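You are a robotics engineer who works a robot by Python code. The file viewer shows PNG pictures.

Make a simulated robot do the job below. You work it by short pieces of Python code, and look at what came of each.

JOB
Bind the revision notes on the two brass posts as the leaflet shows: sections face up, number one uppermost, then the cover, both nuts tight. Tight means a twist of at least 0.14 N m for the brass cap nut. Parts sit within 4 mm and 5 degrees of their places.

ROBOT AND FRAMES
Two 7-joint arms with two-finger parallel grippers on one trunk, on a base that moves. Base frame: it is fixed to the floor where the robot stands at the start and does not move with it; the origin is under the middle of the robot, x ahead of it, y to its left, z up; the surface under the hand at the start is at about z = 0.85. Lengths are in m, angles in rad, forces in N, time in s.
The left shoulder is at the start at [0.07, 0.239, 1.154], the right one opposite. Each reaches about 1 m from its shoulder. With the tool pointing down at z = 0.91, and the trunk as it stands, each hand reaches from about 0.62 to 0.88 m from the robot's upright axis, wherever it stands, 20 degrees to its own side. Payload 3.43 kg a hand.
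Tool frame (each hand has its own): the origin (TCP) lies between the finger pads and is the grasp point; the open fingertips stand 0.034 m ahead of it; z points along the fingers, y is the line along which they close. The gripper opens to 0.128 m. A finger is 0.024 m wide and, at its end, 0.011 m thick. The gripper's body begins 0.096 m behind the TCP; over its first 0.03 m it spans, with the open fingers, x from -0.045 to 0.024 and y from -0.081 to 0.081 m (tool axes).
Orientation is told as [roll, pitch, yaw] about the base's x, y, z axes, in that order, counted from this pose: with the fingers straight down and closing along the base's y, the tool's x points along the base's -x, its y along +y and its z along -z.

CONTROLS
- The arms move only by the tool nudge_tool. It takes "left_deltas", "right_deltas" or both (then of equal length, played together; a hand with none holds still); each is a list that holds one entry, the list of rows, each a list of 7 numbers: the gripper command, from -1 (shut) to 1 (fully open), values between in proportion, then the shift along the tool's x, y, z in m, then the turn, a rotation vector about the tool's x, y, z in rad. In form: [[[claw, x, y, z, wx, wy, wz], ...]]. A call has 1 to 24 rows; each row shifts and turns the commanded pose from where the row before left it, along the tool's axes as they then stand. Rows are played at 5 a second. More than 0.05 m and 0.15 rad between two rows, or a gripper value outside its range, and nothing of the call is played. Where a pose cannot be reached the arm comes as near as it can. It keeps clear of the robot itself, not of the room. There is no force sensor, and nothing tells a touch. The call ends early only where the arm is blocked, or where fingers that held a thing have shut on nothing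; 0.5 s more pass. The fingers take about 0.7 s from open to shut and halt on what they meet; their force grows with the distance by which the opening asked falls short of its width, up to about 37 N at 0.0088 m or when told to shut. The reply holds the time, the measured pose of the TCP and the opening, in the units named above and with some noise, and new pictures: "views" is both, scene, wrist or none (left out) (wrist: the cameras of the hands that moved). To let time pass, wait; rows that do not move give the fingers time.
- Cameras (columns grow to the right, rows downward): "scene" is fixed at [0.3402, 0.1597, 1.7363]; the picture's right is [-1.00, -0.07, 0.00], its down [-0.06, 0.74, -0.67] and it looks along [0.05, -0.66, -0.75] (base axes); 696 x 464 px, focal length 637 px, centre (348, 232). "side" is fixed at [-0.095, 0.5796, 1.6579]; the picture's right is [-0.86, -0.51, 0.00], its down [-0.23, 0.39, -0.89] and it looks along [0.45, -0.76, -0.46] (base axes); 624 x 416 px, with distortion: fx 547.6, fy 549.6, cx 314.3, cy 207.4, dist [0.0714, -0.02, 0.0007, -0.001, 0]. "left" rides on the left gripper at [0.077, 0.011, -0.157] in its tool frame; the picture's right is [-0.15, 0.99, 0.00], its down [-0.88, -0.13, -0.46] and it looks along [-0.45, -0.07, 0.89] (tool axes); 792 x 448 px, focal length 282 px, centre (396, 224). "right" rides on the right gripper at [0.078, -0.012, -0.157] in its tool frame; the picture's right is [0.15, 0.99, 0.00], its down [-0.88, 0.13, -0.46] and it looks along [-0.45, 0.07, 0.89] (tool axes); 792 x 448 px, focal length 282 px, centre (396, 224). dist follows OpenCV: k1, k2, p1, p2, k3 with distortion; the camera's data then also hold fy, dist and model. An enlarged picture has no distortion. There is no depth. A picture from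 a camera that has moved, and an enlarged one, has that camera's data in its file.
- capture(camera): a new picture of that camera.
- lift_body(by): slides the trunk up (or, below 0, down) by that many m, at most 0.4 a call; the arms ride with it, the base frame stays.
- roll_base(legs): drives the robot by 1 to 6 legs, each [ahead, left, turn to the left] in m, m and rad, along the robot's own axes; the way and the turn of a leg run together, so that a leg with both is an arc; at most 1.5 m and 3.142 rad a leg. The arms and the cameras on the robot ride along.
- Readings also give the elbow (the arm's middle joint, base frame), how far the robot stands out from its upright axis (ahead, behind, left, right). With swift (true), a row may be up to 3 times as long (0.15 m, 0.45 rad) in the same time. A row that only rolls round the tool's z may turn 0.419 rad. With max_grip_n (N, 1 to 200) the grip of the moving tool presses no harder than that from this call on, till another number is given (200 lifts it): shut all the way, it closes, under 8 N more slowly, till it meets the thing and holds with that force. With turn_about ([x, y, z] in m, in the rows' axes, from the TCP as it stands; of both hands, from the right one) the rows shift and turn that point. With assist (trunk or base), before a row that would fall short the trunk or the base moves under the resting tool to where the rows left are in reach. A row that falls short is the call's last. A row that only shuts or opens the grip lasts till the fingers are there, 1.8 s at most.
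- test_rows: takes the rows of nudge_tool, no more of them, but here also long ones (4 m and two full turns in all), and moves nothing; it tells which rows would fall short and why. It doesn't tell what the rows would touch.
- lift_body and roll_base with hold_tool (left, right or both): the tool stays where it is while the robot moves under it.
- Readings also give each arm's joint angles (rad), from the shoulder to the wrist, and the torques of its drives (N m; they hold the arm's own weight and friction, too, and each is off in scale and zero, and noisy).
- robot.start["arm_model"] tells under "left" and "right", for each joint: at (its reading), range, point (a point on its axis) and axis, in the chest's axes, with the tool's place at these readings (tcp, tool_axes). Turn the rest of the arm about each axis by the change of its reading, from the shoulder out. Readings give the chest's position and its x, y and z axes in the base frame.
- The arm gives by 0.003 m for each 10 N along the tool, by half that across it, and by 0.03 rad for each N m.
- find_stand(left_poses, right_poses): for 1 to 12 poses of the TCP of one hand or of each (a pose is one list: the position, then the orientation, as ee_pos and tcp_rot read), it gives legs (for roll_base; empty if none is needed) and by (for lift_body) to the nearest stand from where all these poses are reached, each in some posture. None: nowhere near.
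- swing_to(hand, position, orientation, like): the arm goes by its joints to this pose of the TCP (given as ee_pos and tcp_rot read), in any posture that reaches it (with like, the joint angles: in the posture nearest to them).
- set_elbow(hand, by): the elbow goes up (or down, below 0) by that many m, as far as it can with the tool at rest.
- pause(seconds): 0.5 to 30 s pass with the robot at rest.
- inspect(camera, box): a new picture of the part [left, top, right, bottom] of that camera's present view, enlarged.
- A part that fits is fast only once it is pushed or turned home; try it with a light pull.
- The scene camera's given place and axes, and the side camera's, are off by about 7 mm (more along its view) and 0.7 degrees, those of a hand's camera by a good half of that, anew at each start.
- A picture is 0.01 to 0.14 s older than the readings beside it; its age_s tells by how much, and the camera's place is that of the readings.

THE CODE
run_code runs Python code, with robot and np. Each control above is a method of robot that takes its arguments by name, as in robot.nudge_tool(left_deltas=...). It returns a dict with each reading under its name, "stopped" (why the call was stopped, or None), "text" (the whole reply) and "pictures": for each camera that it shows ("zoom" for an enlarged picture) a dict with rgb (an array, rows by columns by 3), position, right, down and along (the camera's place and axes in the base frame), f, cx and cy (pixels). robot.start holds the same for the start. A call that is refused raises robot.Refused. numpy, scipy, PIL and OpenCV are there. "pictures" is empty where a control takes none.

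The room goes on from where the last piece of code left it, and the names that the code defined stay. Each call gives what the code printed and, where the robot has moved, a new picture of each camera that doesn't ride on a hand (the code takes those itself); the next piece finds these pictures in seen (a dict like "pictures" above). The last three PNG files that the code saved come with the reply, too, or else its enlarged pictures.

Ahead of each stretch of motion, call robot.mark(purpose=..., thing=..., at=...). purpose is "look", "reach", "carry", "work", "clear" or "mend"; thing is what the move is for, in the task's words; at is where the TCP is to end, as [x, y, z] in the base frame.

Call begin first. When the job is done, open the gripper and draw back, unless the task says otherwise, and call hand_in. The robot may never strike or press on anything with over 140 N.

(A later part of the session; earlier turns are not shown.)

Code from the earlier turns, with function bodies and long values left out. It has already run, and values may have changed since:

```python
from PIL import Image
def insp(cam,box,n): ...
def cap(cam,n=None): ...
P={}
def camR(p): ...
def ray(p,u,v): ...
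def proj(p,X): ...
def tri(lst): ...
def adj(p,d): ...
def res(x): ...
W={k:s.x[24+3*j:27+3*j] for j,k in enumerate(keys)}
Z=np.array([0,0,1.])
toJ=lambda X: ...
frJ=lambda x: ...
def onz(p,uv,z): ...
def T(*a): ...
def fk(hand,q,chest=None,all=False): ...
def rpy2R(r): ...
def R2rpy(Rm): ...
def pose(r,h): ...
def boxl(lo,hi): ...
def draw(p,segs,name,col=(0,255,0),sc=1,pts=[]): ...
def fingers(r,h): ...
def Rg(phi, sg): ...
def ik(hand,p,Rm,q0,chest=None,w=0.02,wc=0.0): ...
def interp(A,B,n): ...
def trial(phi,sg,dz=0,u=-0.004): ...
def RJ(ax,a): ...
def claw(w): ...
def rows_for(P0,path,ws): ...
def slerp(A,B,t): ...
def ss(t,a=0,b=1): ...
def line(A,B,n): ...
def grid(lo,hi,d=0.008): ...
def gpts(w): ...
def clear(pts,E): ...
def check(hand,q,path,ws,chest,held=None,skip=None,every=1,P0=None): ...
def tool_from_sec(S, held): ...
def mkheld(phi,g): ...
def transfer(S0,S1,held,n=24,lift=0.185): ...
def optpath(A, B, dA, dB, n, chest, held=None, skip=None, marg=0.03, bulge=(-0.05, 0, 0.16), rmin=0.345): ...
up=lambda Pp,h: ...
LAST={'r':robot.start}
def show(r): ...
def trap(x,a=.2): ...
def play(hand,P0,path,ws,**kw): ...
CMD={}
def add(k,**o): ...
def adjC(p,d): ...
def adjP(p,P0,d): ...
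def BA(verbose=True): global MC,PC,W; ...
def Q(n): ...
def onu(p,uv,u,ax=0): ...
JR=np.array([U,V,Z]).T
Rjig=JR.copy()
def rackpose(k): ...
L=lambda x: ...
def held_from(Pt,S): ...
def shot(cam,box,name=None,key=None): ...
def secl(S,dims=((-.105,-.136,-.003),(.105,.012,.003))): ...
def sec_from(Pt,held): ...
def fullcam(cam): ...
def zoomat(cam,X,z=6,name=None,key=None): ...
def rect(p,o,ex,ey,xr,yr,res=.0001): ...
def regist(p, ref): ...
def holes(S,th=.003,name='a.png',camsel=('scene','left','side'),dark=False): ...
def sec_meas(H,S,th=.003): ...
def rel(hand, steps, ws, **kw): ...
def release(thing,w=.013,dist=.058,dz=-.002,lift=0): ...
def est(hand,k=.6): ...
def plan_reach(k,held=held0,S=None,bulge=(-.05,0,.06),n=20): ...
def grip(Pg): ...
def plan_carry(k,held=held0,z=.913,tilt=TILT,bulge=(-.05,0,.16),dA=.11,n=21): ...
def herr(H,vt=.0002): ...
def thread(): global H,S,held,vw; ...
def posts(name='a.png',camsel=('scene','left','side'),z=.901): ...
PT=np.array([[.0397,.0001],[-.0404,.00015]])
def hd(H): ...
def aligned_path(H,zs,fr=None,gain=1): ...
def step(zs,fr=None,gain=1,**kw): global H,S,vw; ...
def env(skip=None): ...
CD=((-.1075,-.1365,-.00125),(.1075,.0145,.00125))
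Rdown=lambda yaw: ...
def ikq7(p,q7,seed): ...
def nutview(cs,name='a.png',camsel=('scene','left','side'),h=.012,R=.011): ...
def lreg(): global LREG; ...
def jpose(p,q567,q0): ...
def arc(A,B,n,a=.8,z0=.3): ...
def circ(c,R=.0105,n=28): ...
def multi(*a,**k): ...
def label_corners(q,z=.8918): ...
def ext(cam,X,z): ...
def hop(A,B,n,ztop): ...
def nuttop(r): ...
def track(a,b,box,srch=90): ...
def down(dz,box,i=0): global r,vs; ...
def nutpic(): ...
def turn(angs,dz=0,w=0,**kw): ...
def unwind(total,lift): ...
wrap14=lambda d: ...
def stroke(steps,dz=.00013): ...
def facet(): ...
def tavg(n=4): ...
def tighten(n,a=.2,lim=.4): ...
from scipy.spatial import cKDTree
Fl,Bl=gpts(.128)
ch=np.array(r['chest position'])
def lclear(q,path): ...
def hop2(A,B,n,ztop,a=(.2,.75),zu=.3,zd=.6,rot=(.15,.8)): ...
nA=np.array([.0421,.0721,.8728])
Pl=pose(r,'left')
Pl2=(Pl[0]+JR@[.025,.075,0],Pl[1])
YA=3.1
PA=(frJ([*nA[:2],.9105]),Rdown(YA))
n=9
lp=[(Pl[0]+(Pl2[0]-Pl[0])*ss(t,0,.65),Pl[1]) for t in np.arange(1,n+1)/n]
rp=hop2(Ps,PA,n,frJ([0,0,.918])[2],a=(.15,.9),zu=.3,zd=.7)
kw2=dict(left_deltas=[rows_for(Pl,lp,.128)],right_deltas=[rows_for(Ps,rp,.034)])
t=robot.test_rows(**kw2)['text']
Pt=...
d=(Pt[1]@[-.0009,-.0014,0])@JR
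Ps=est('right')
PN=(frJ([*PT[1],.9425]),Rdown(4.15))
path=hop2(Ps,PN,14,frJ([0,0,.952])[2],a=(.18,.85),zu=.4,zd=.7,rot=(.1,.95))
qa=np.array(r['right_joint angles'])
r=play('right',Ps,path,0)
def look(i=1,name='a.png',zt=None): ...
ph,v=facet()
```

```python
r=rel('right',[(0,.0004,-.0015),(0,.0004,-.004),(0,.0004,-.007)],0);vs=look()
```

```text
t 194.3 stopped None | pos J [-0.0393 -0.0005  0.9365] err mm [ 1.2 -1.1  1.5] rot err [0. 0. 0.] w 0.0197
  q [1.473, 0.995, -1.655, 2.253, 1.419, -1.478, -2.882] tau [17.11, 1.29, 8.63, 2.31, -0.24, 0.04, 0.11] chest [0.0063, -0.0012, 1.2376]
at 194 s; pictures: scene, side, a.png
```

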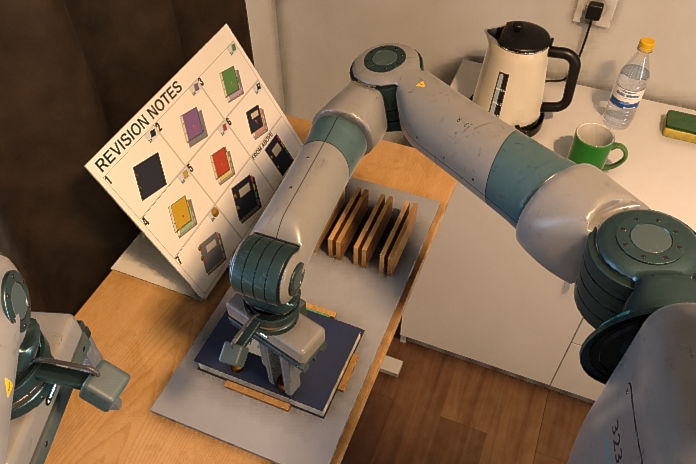

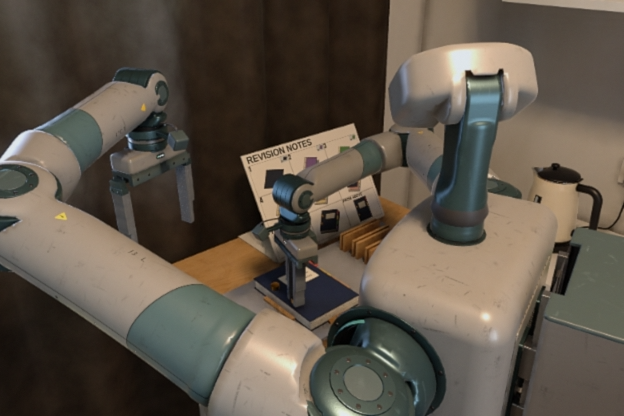

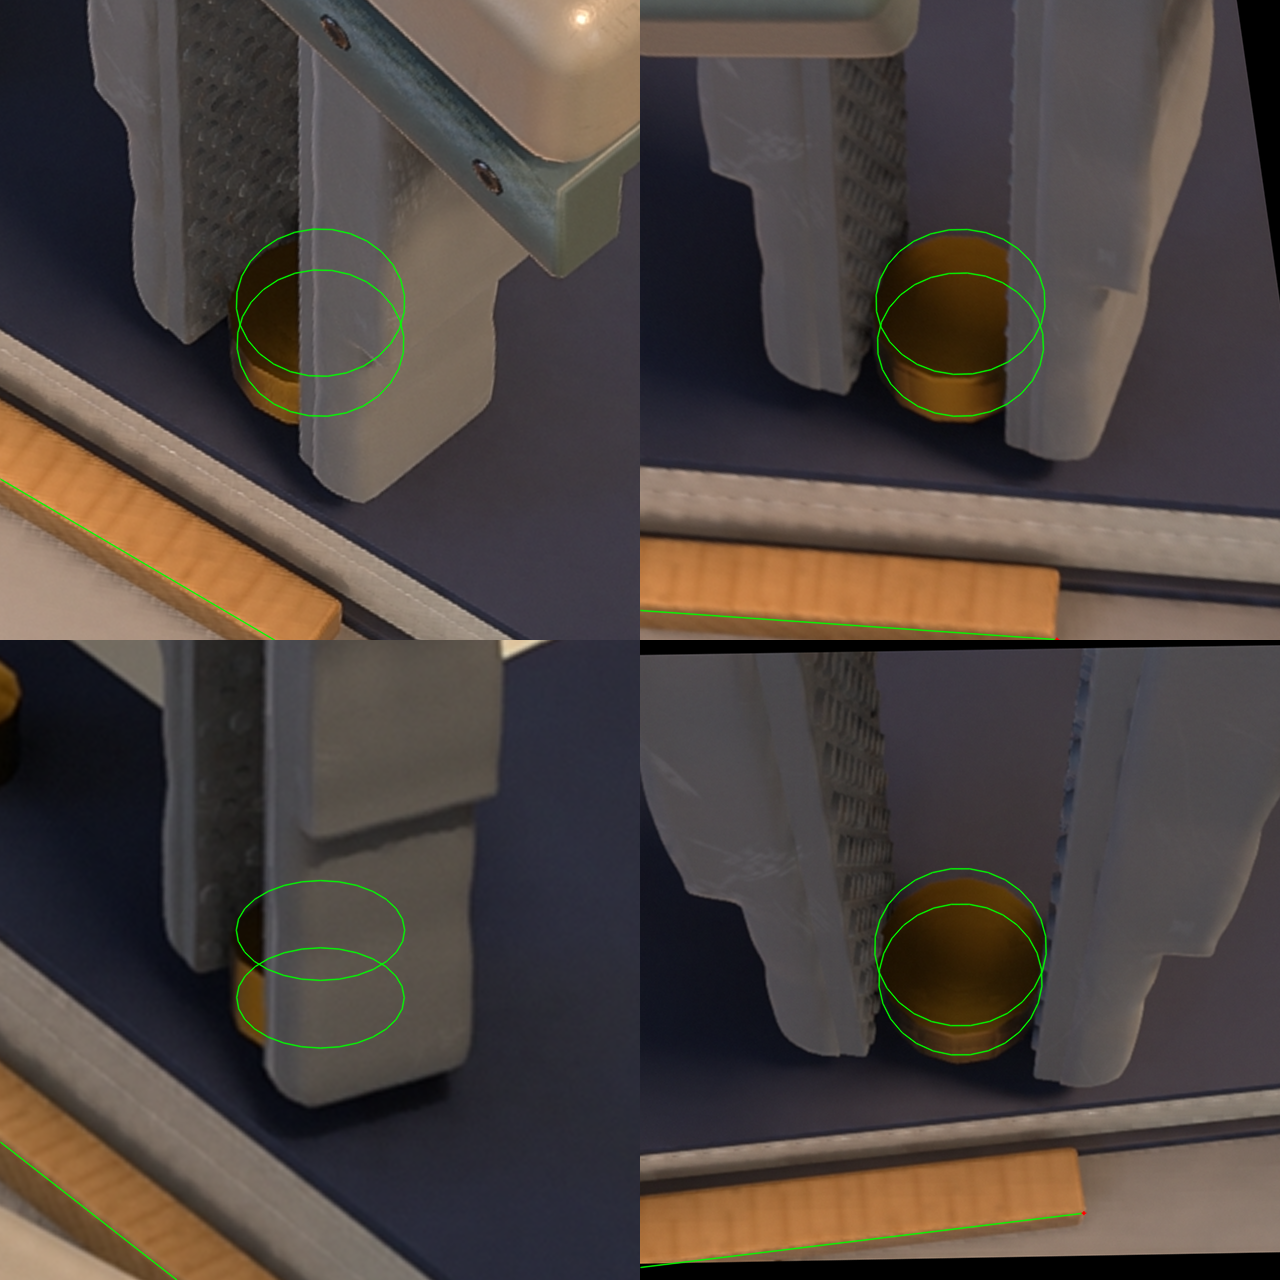

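```python
v0=vs
r=rel('right',[(-.0002,-.0004,-.001),(-.0002,-.0004,-.0035),(-.0002,-.0004,-.0055)],0);vs=look(zt=.906)
t,m=track(v0['side']['rgb'],vs['side']['rgb'],(275,130,505,230));print('side',t*.125,'dz',t[1]*.125/vs['side']['down'][2],m)
```

```text
t 195.1 stopped None | pos J [-0.0407 -0.0002  0.9303] err mm [-1.2  0.7 -0.7] rot err [-0.    -0.    -0.002] w 0.0197
  q [1.466, 0.995, -1.658, 2.253, 1.408, -1.473, -2.882] tau [15.28, 1.32, 7.65, 2.59, -0.18, 0.24, 0.02] chest [0.0059, -0.0013, 1.2377]
side [0.375 3.25 ] dz -4.044532136762891 0.99
at 195 s; pictures: scene, side, a.png
```

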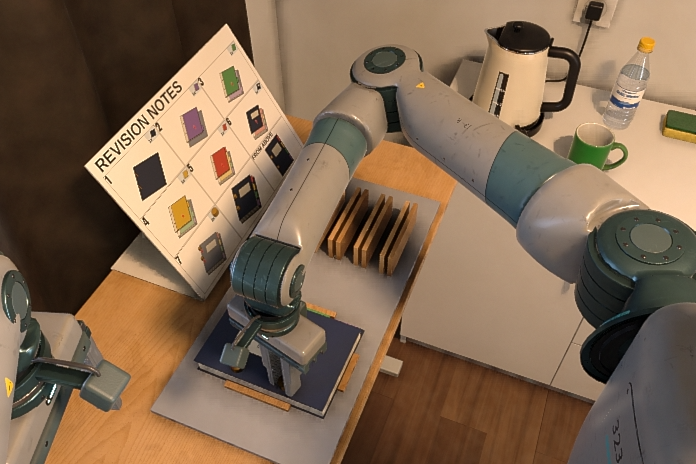

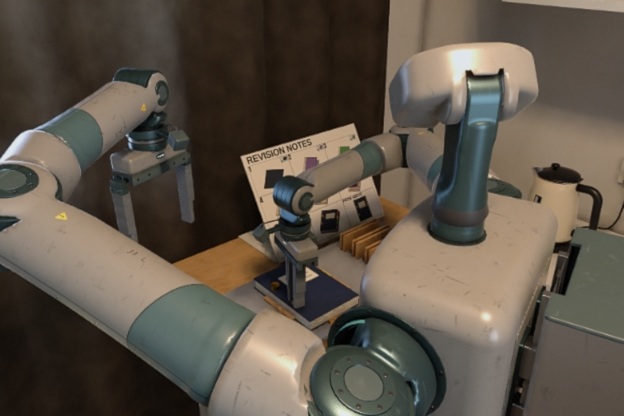

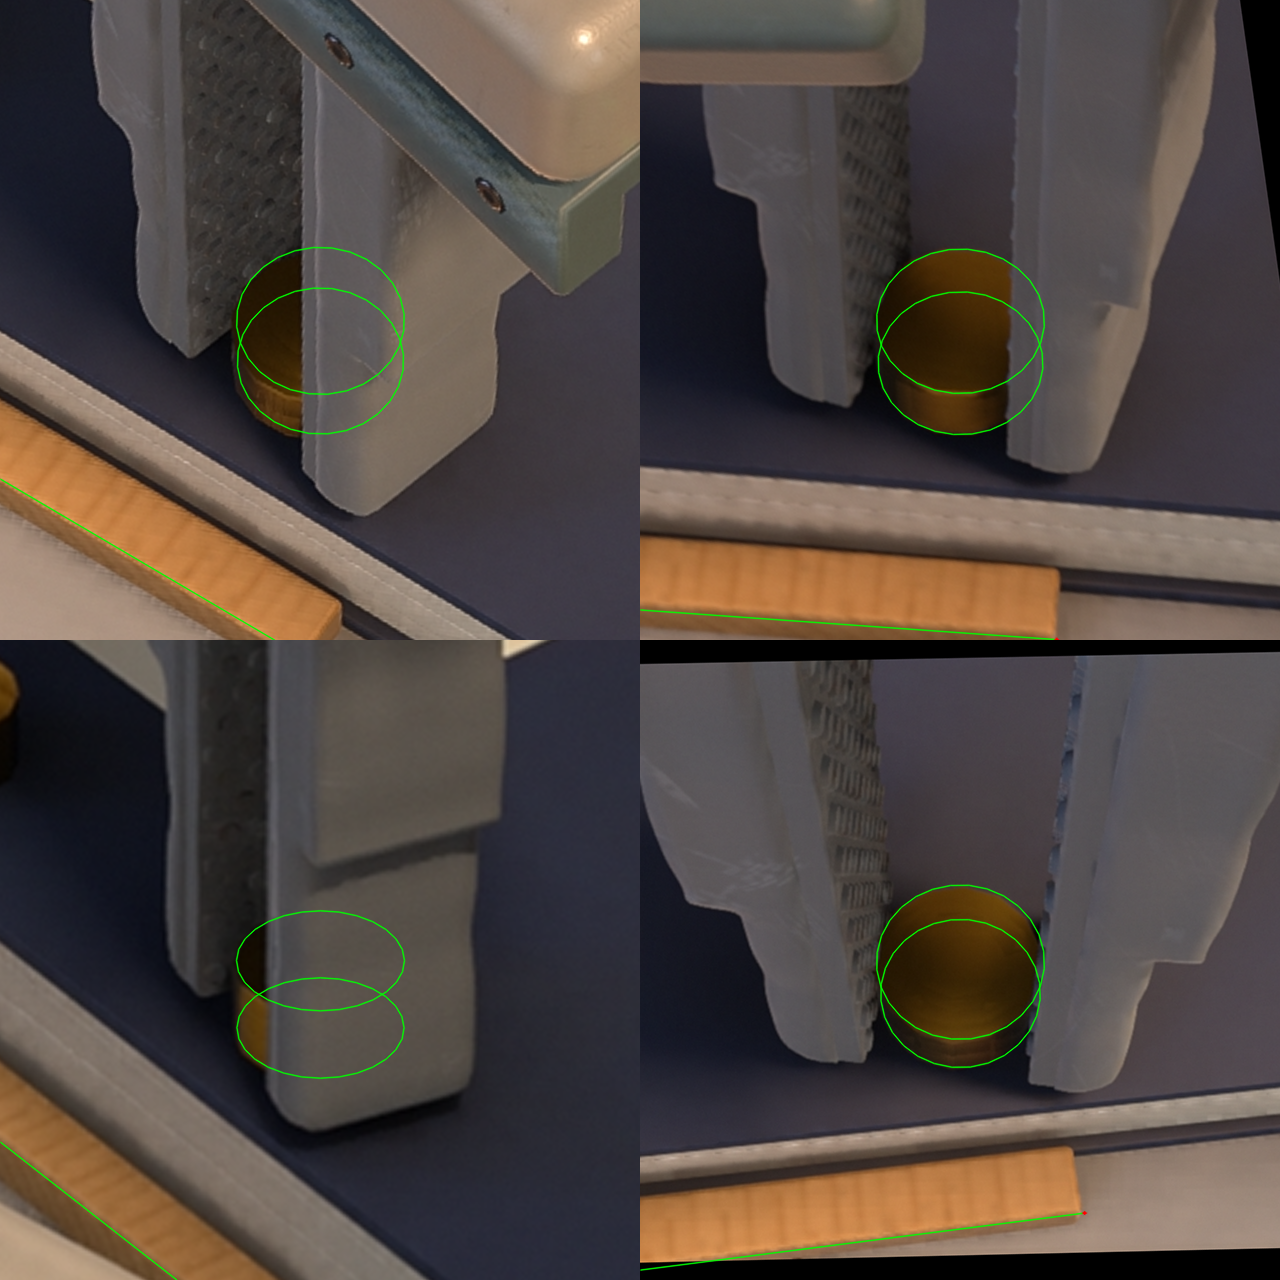

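```python
robot.mark(purpose='work',thing='second brass cap nut',at=L(frJ([*PT[1],.928])))
FULL=[[.3]+[.4]*13+[.3]]
stroke(FULL);vs=look(zt=.906-.00074);print(facet.x)
```

```text
t 198.6 None pos [-0.0407 -0.0002  0.9307] rot [-0.001, -0.001, -1.641] yaw err -0.01 q7 2.88 w 0.0197 tau [14.81, 4.76, 7.47, 2.77, -0.1, 0.17, 0.08]
   total 5.8 slip -0.023
[  0.331  381.9072 265.0412  93.2042  88.0765]
at 199 s; pictures: scene, side, b.png, a.png
```

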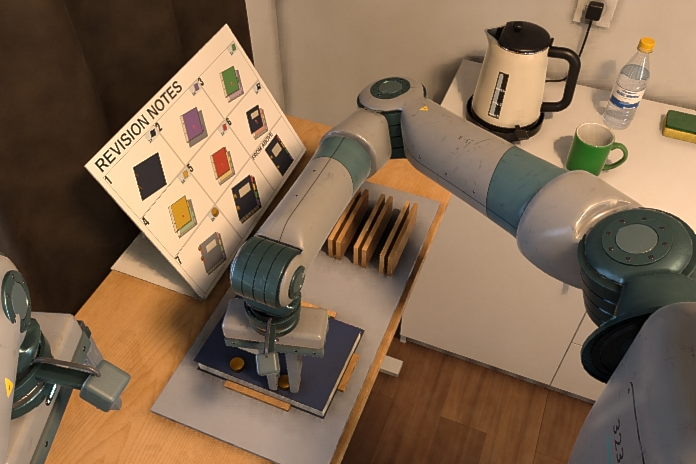

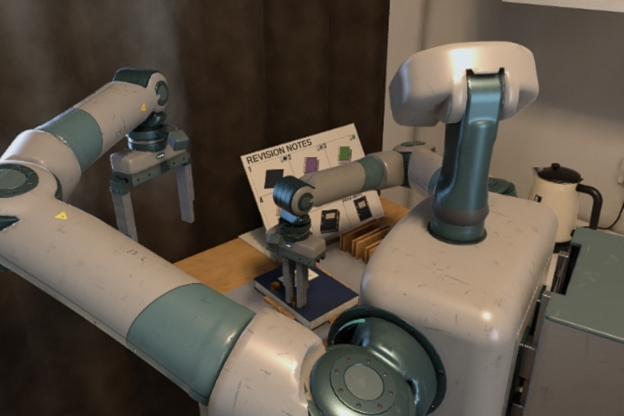

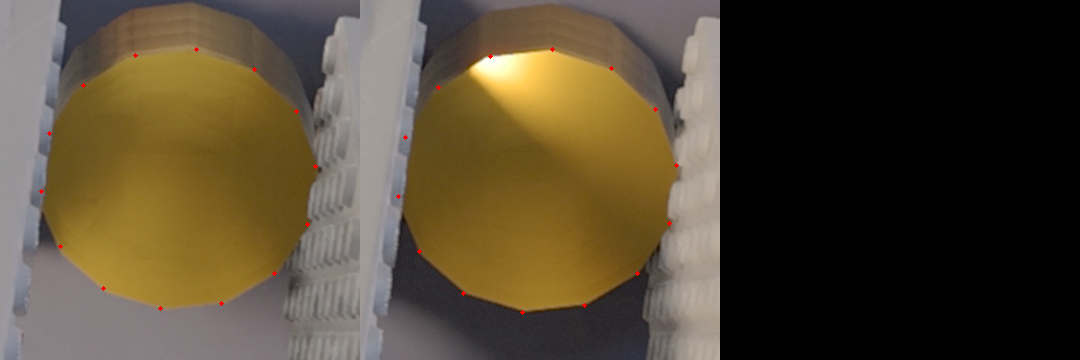

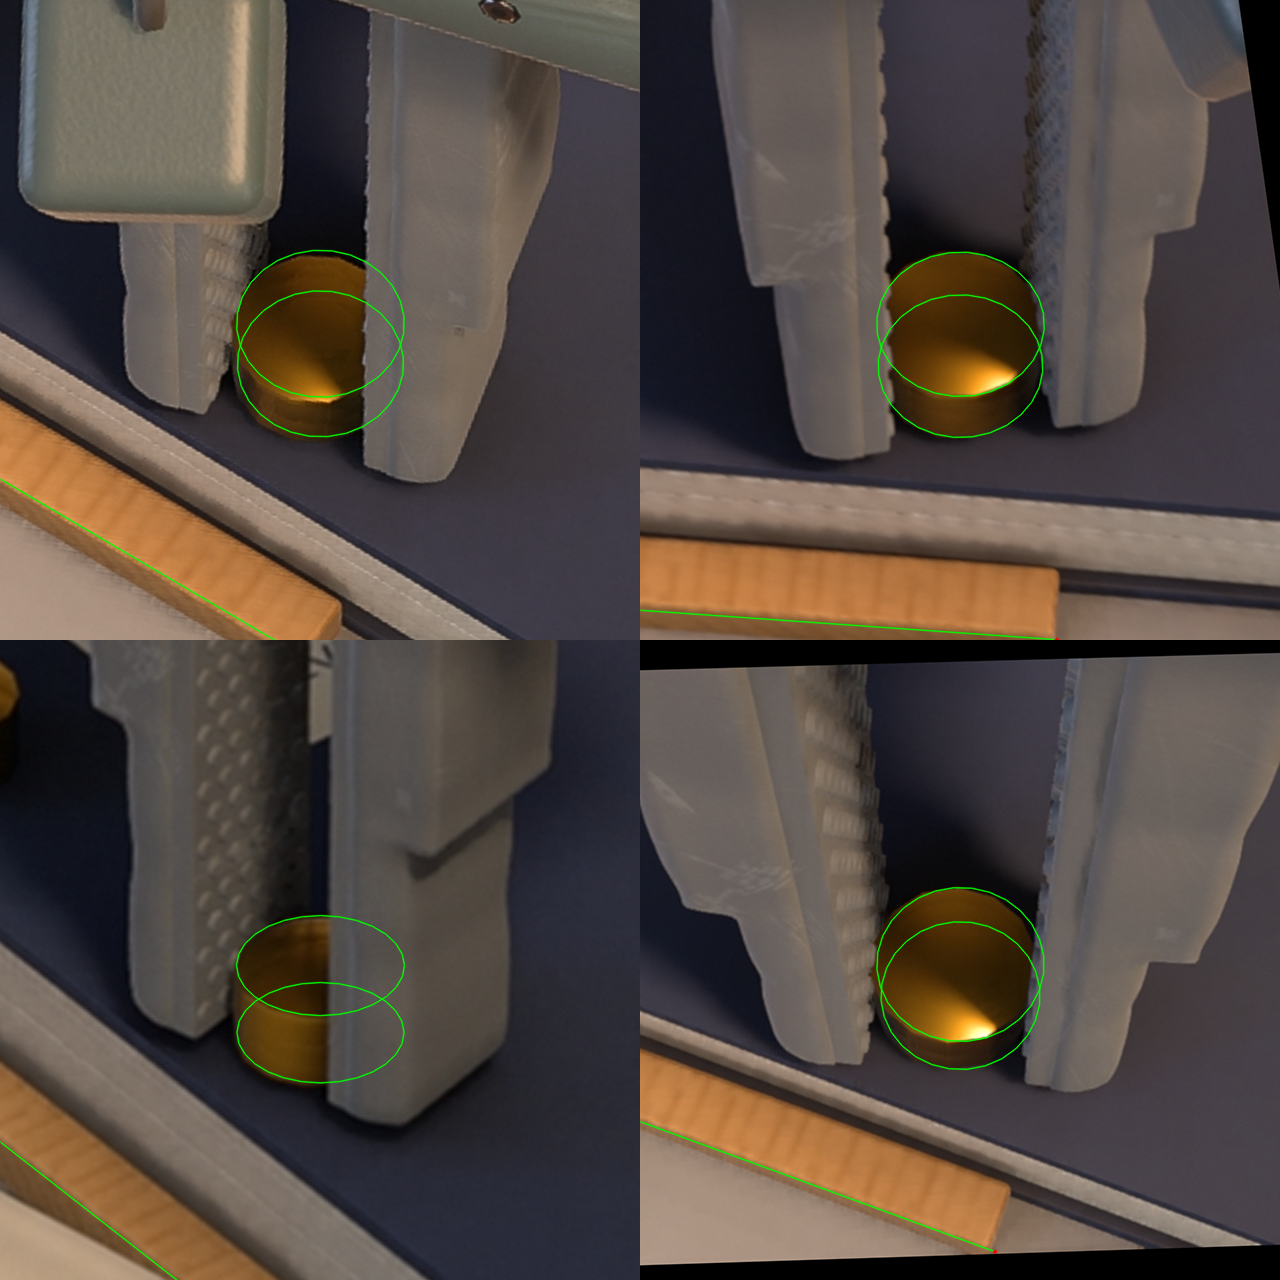

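```python
def unwind(total,lift=0):
    n=int(np.ceil(total/.4));a=total/n
    rows=[[claw(.031),0,0,-lift,0,0,0]]+[[claw(.031),0,0,0,0,0,-a]]*n
    if lift: rows.insert(1,[claw(.031),0,0,0,0,0,0])
    r=robot.nudge_tool(right_deltas=[rows]);LAST['r']=r;p,Rm=pose(r,'right')
    print('t',r['time_s'],r['stopped'],'pos',toJ(p),'rot',r['right_tcp_rot'],'q7',r['right_joint angles'][6],'w',r['right_width'],'tau',r['right_joint torques']);return r
def regrip():
    ph,v=facet();x=facet.x;print('  nut in view',x[1:].round(1))
    ey=(x[1]-(383-.15*(x[2]-265)))*.00011
    assert abs(ey)<.002 and abs(x[2]-265)<18
    r=robot.nudge_tool(right_deltas=[[[-1,0,float(.6*ey),0,0,0,0]]]);LAST['r']=r;print('  w',r['right_width']);return r
for i in range(2):
    r=unwind(5.8,.0012 if i==0 else 0);r=regrip();stroke(FULL)
    if LAST['r']['right_joint torques'][6]>.2: break
vs=look(zt=.906-3*.00074);print(facet.x)
```

```text
t 202.6 None pos [-0.039  -0.0005  0.9287] rot [-0.001, 0.001, -2.132] q7 -2.883 w 0.0306 tau [17.17, 2.69, 8.43, 3.2, 0.0, -0.03, 0.0]
  nut in view [382.2 267.6  95.7  87.7]
  w 0.0198
t 206.8 None pos [-0.0406 -0.0006  0.9291] rot [0.0, -0.004, -1.647] yaw err -0.002 q7 2.883 w 0.0198 tau [16.37, 5.04, 9.06, 3.19, -0.13, 0.0, 0.07]
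   total 5.8 slip -0.002
t 210.9 None pos [-0.0407 -0.0005  0.9287] rot [-0.002, 0.0, -2.138] q7 -2.882 w 0.0306 tau [17.6, 2.78, 8.5, 3.19, 0.01, -0.03, -0.05]
  nut in view [381.7 271.   95.7  87.7]
  w 0.0198
t 215.3 None pos [-0.04   -0.0003  0.927 ] rot [0.001, -0.003, -1.656] yaw err 0.004 q7 2.892 w 0.0198 tau [15.17, 5.02, 7.83, 2.87, -0.13, -0.02, 0.09]
   total 5.8 slip -0.021
[  0.2392 381.8137 271.7148  94.1322  88.579 ]
at 215 s; pictures: scene, side, b.png, a.png
```

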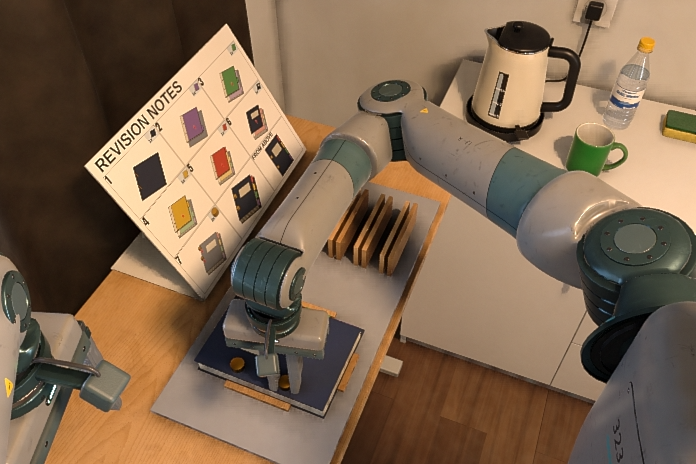

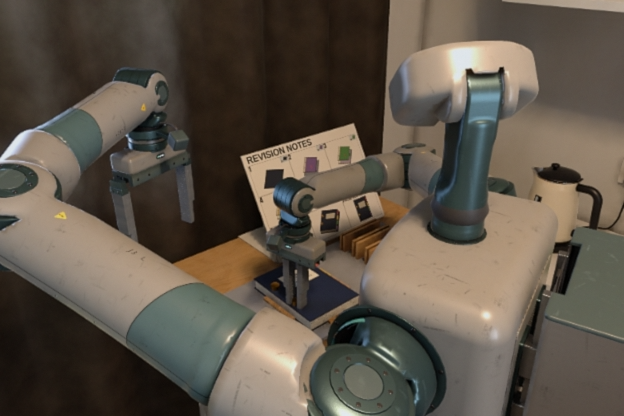

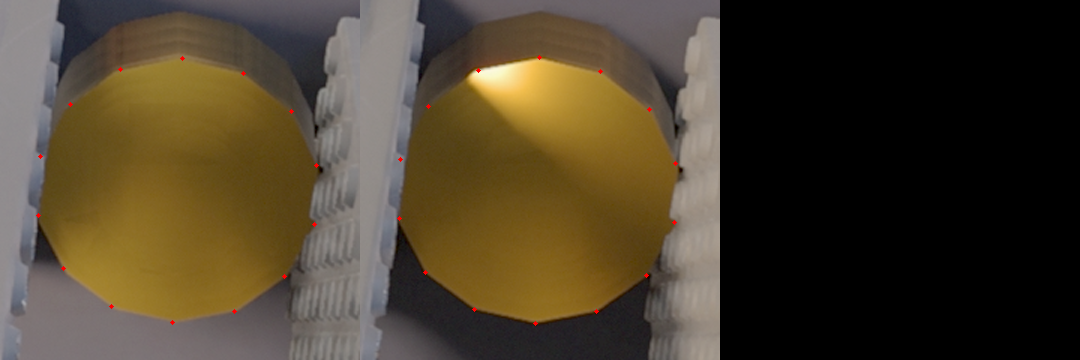

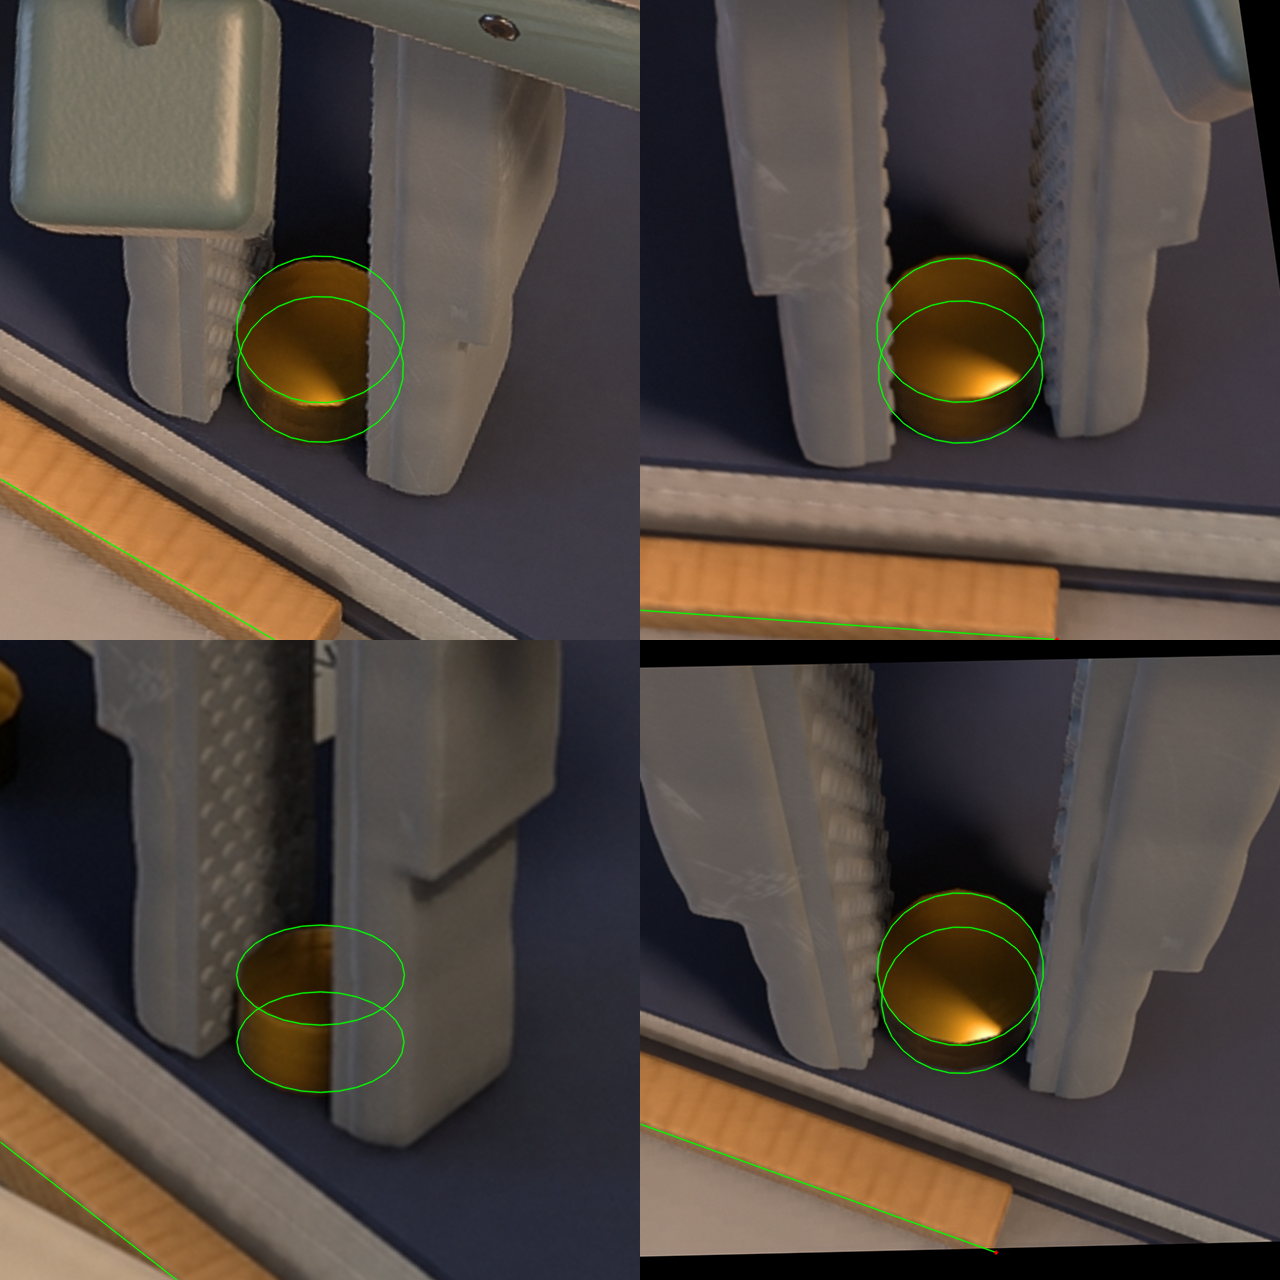

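```python
r=unwind(5.8,.0018);r=regrip();stroke(FULL,dz=.0001)
vs=look(zt=.906-4*.00074);print(facet.x)
```

```text
t 219.3 None pos [-0.0398 -0.0007  0.9281] rot [0.001, 0.0, -2.135] q7 -2.88 w 0.0308 tau [17.36, 3.34, 8.4, 2.05, 0.0, -0.09, 0.03]
  nut in view [383.5 269.2  95.3  87.3]
  w 0.0193
t 224.0 None pos [-0.0398 -0.0007  0.9284] rot [0.0, -0.003, -1.652] yaw err 0.0 q7 2.89 w 0.0193 tau [18.57, 6.02, 9.84, 3.82, -0.17, -0.09, 0.01]
   total 5.8 slip 0.006
[  0.2068 381.5675 268.9509  94.162   88.0031]
at 224 s; pictures: scene, side, b.png, a.png
```

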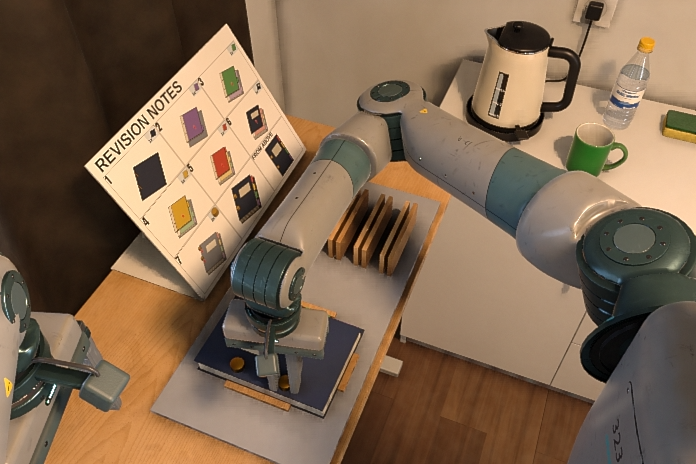

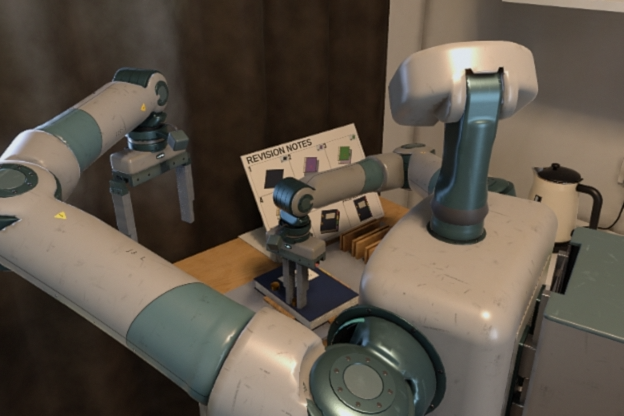

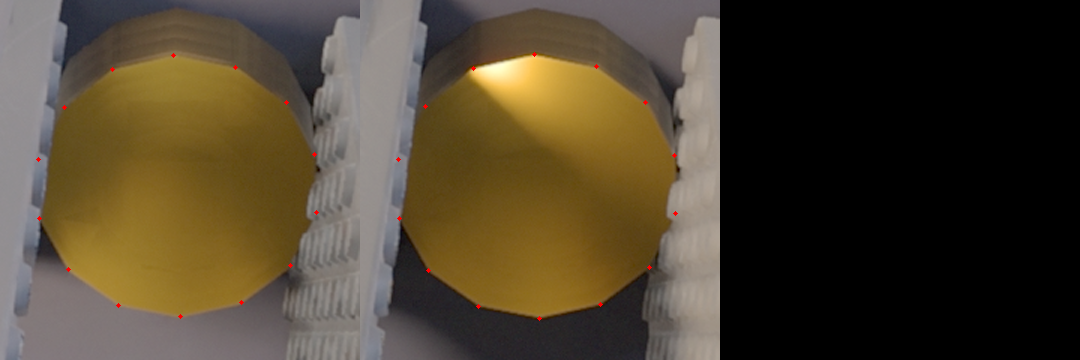

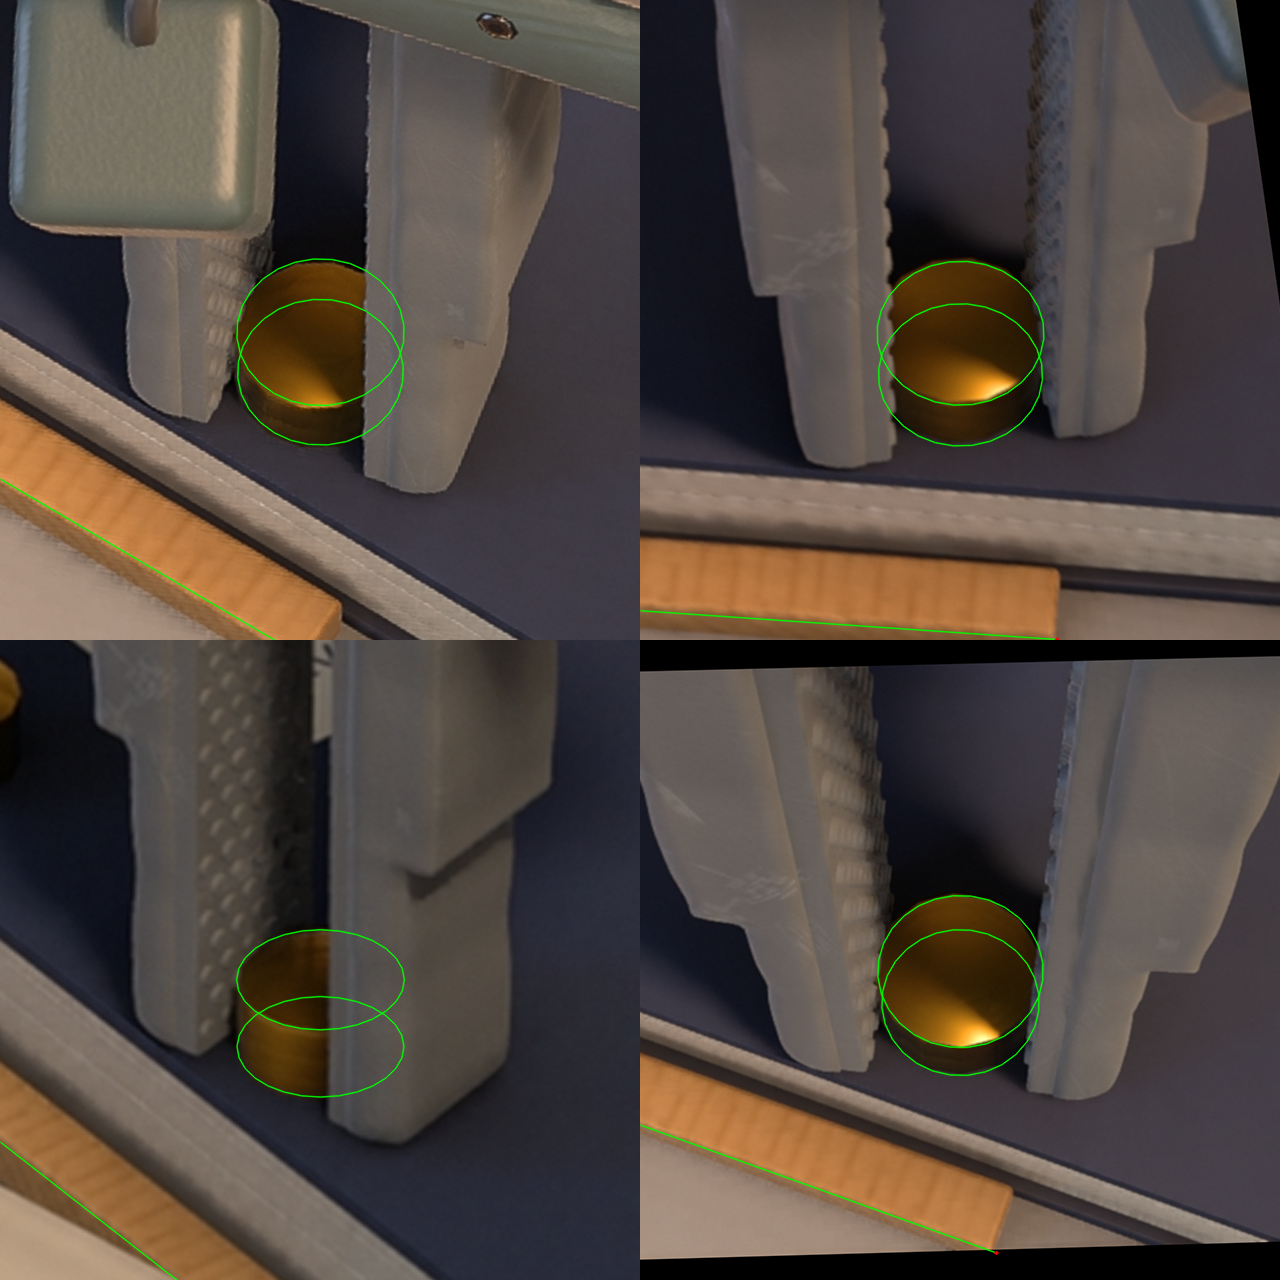

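```python
print(toJ(pose(LAST['r'],'right')[0]))
robot.mark(purpose='work',thing='second brass cap nut',at=[float(x) for x in frJ([-.040,-.0005,.928])])
r=unwind(5.8,lift=.0003); r=regrip()
stroke([[.3]+[.4]*7],dz=.00006)
```

```text
[-0.0398 -0.0007  0.9284]
t 228.3 None pos [-0.0398  0.0005  0.93  ] rot [0.002, 0.001, -2.133] q7 -2.883 w 0.0304 tau [18.13, 2.34, 8.18, 3.14, -0.01, -0.06, 0.0]
  nut in view [381.5 261.6  94.2  86.6]
  w 0.02
t 231.6 None pos [-0.0404 -0.0001  0.9296] rot [0.002, 0.001, 1.055] yaw err -0.004 q7 0.197 w 0.0199 tau [17.18, 3.38, 8.46, 2.96, -0.05, -0.19, 0.27]
   total 3.1 slip -0.046
at 232 s; pictures: scene, side, b.png
```

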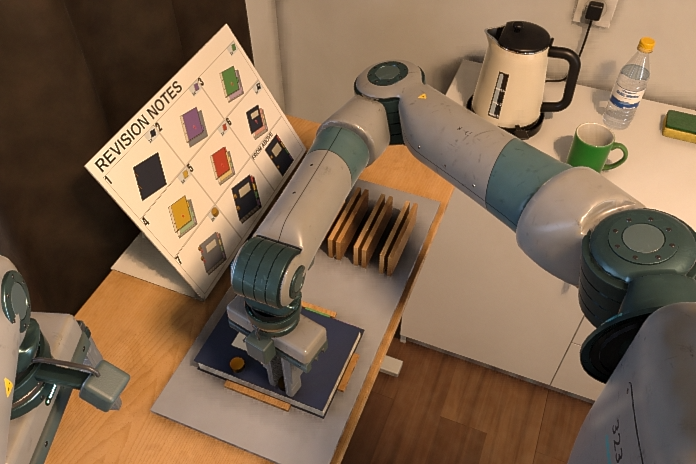

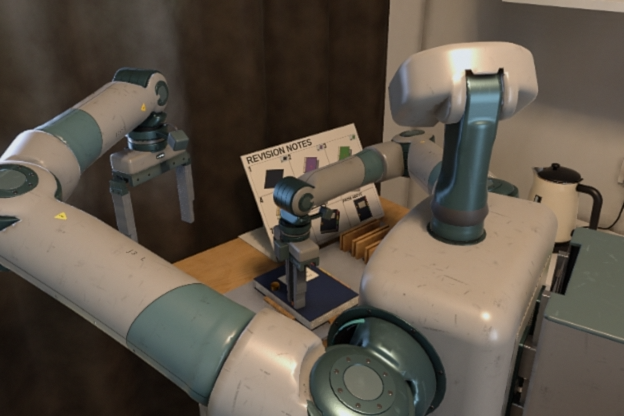

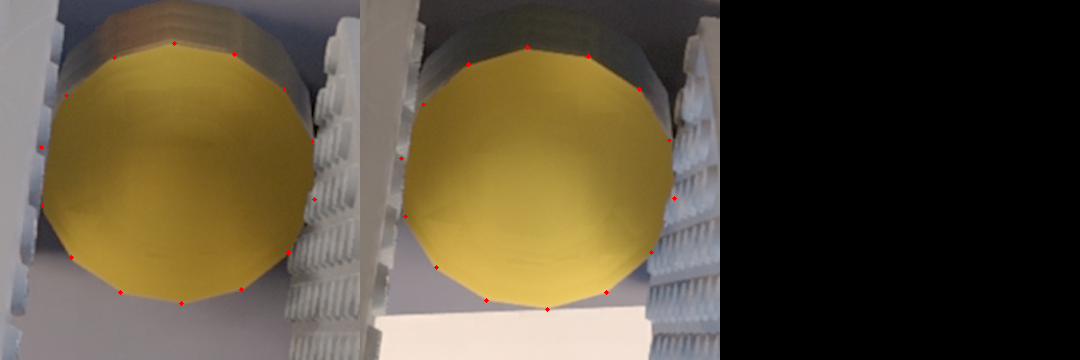

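```python
tighten(n=8,a=.2)
```

```text
t 232.4 None pos [-0.0404 -0.0001  0.9296] rot [0.0, -0.001, 0.858] yaw err -0.003 q7 0.393 w 0.0201 tau [16.74, 4.66, 8.55, 2.52, 0.04, -0.16, 0.36]
   slip -0.193 [381.7 264.6]
t 233.2 None pos [-0.0404 -0.0001  0.9296] rot [0.003, -0.001, 0.656] yaw err 0.002 q7 0.592 w 0.0197 tau [17.12, 4.3, 8.41, 2.46, 0.04, -0.24, 0.18]
   slip -0.198 [381.8 264.6]
at 233 s; pictures: scene, side, b.png
```

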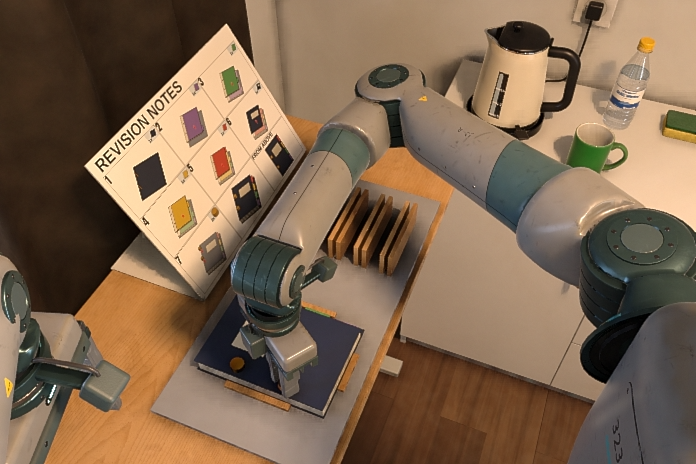

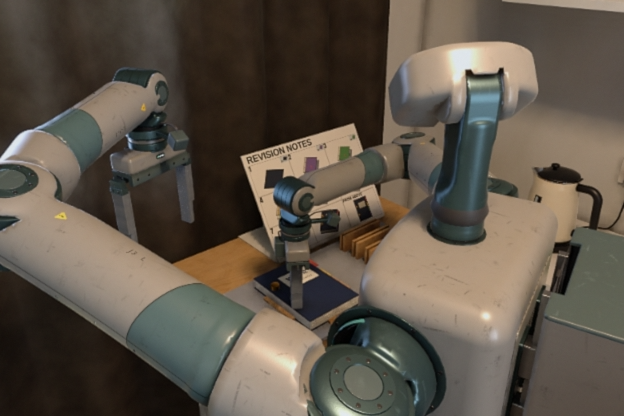

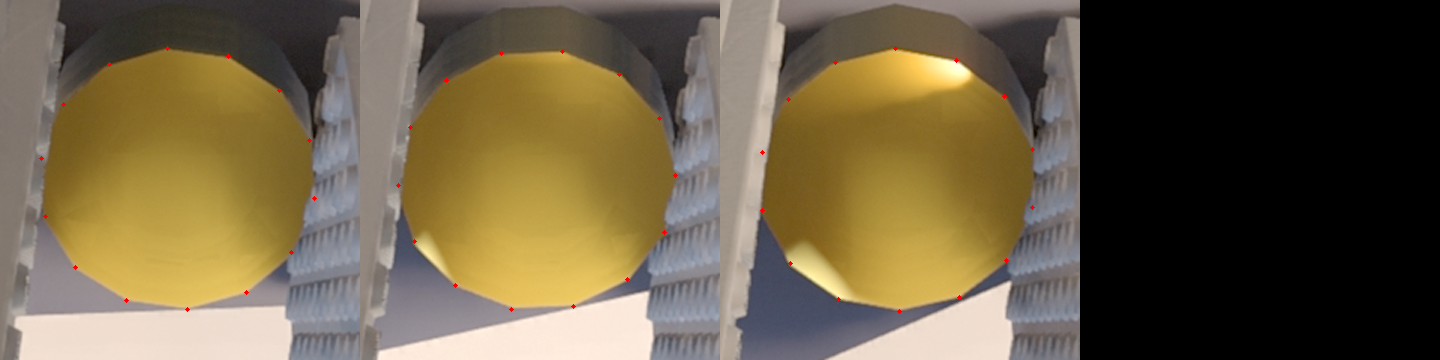

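```python
look(i=1,zt=.9026)
```

```text
at 233 s; pictures: a.png
```

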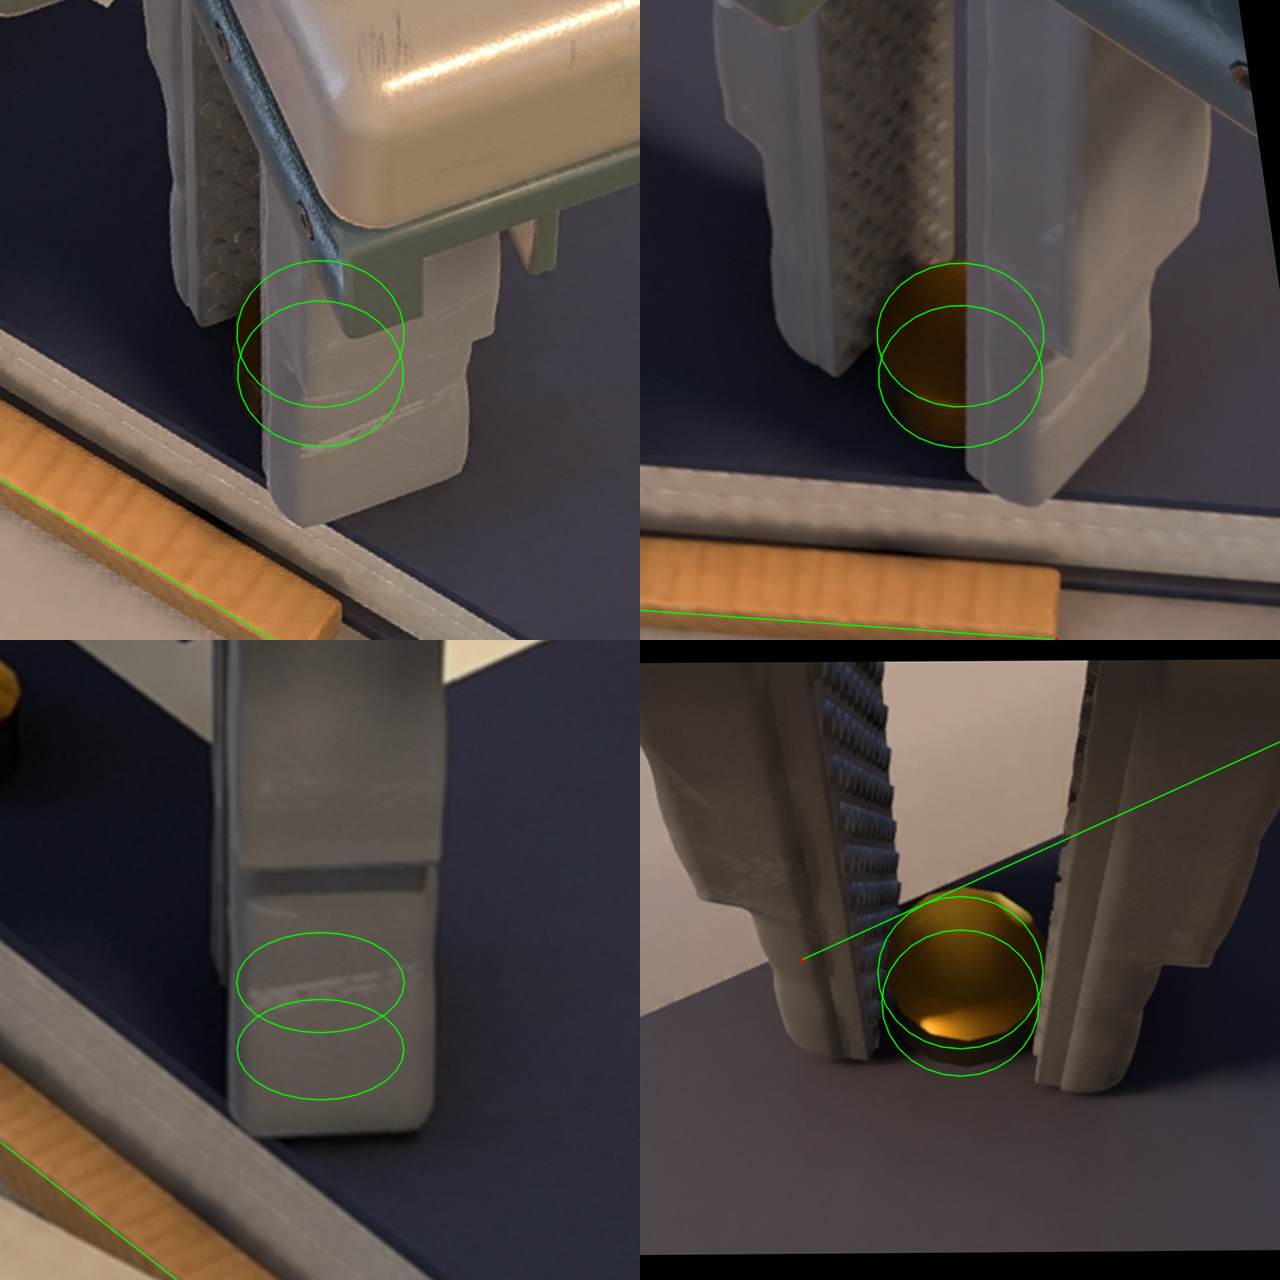

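```python
p0=toJ(pose(LAST['r'],'right')[0])
robot.mark(purpose='clear',thing='second brass cap nut',at=[float(x) for x in frJ(p0+np.array([0,-.05,.15]))])
r=rel('right',[[0,0,0],[0,0,.012],[0,0,.04],[0,-.01,.08],[0,-.03,.12],[0,-.05,.15]],[.036,.036,.05,.07,.09,.10])
nutview([np.array([*PT[i],.9026]) for i in (0,1)],h=.0105,R=.0105)
draw(shot('scene',[180,270,400,430]),secl((frJ([0,0,.8903]),Rjig),CD),'c.png',sc=2)
```

```text
t 235.2 stopped None | pos J [-0.0412 -0.0503  1.0803] err mm [-0.8 -0.2  0.7] rot err [-0.002 -0.008 -0.009] w 0.0994
  q [1.588, 1.121, -1.337, 2.285, 1.731, -1.751, 0.532] tau [16.05, 0.01, 8.08, -0.15, 0.01, -0.26, 0.03] chest [0.0054, -0.0019, 1.2379]
at 235 s; pictures: scene, side, a.png, c.png
```

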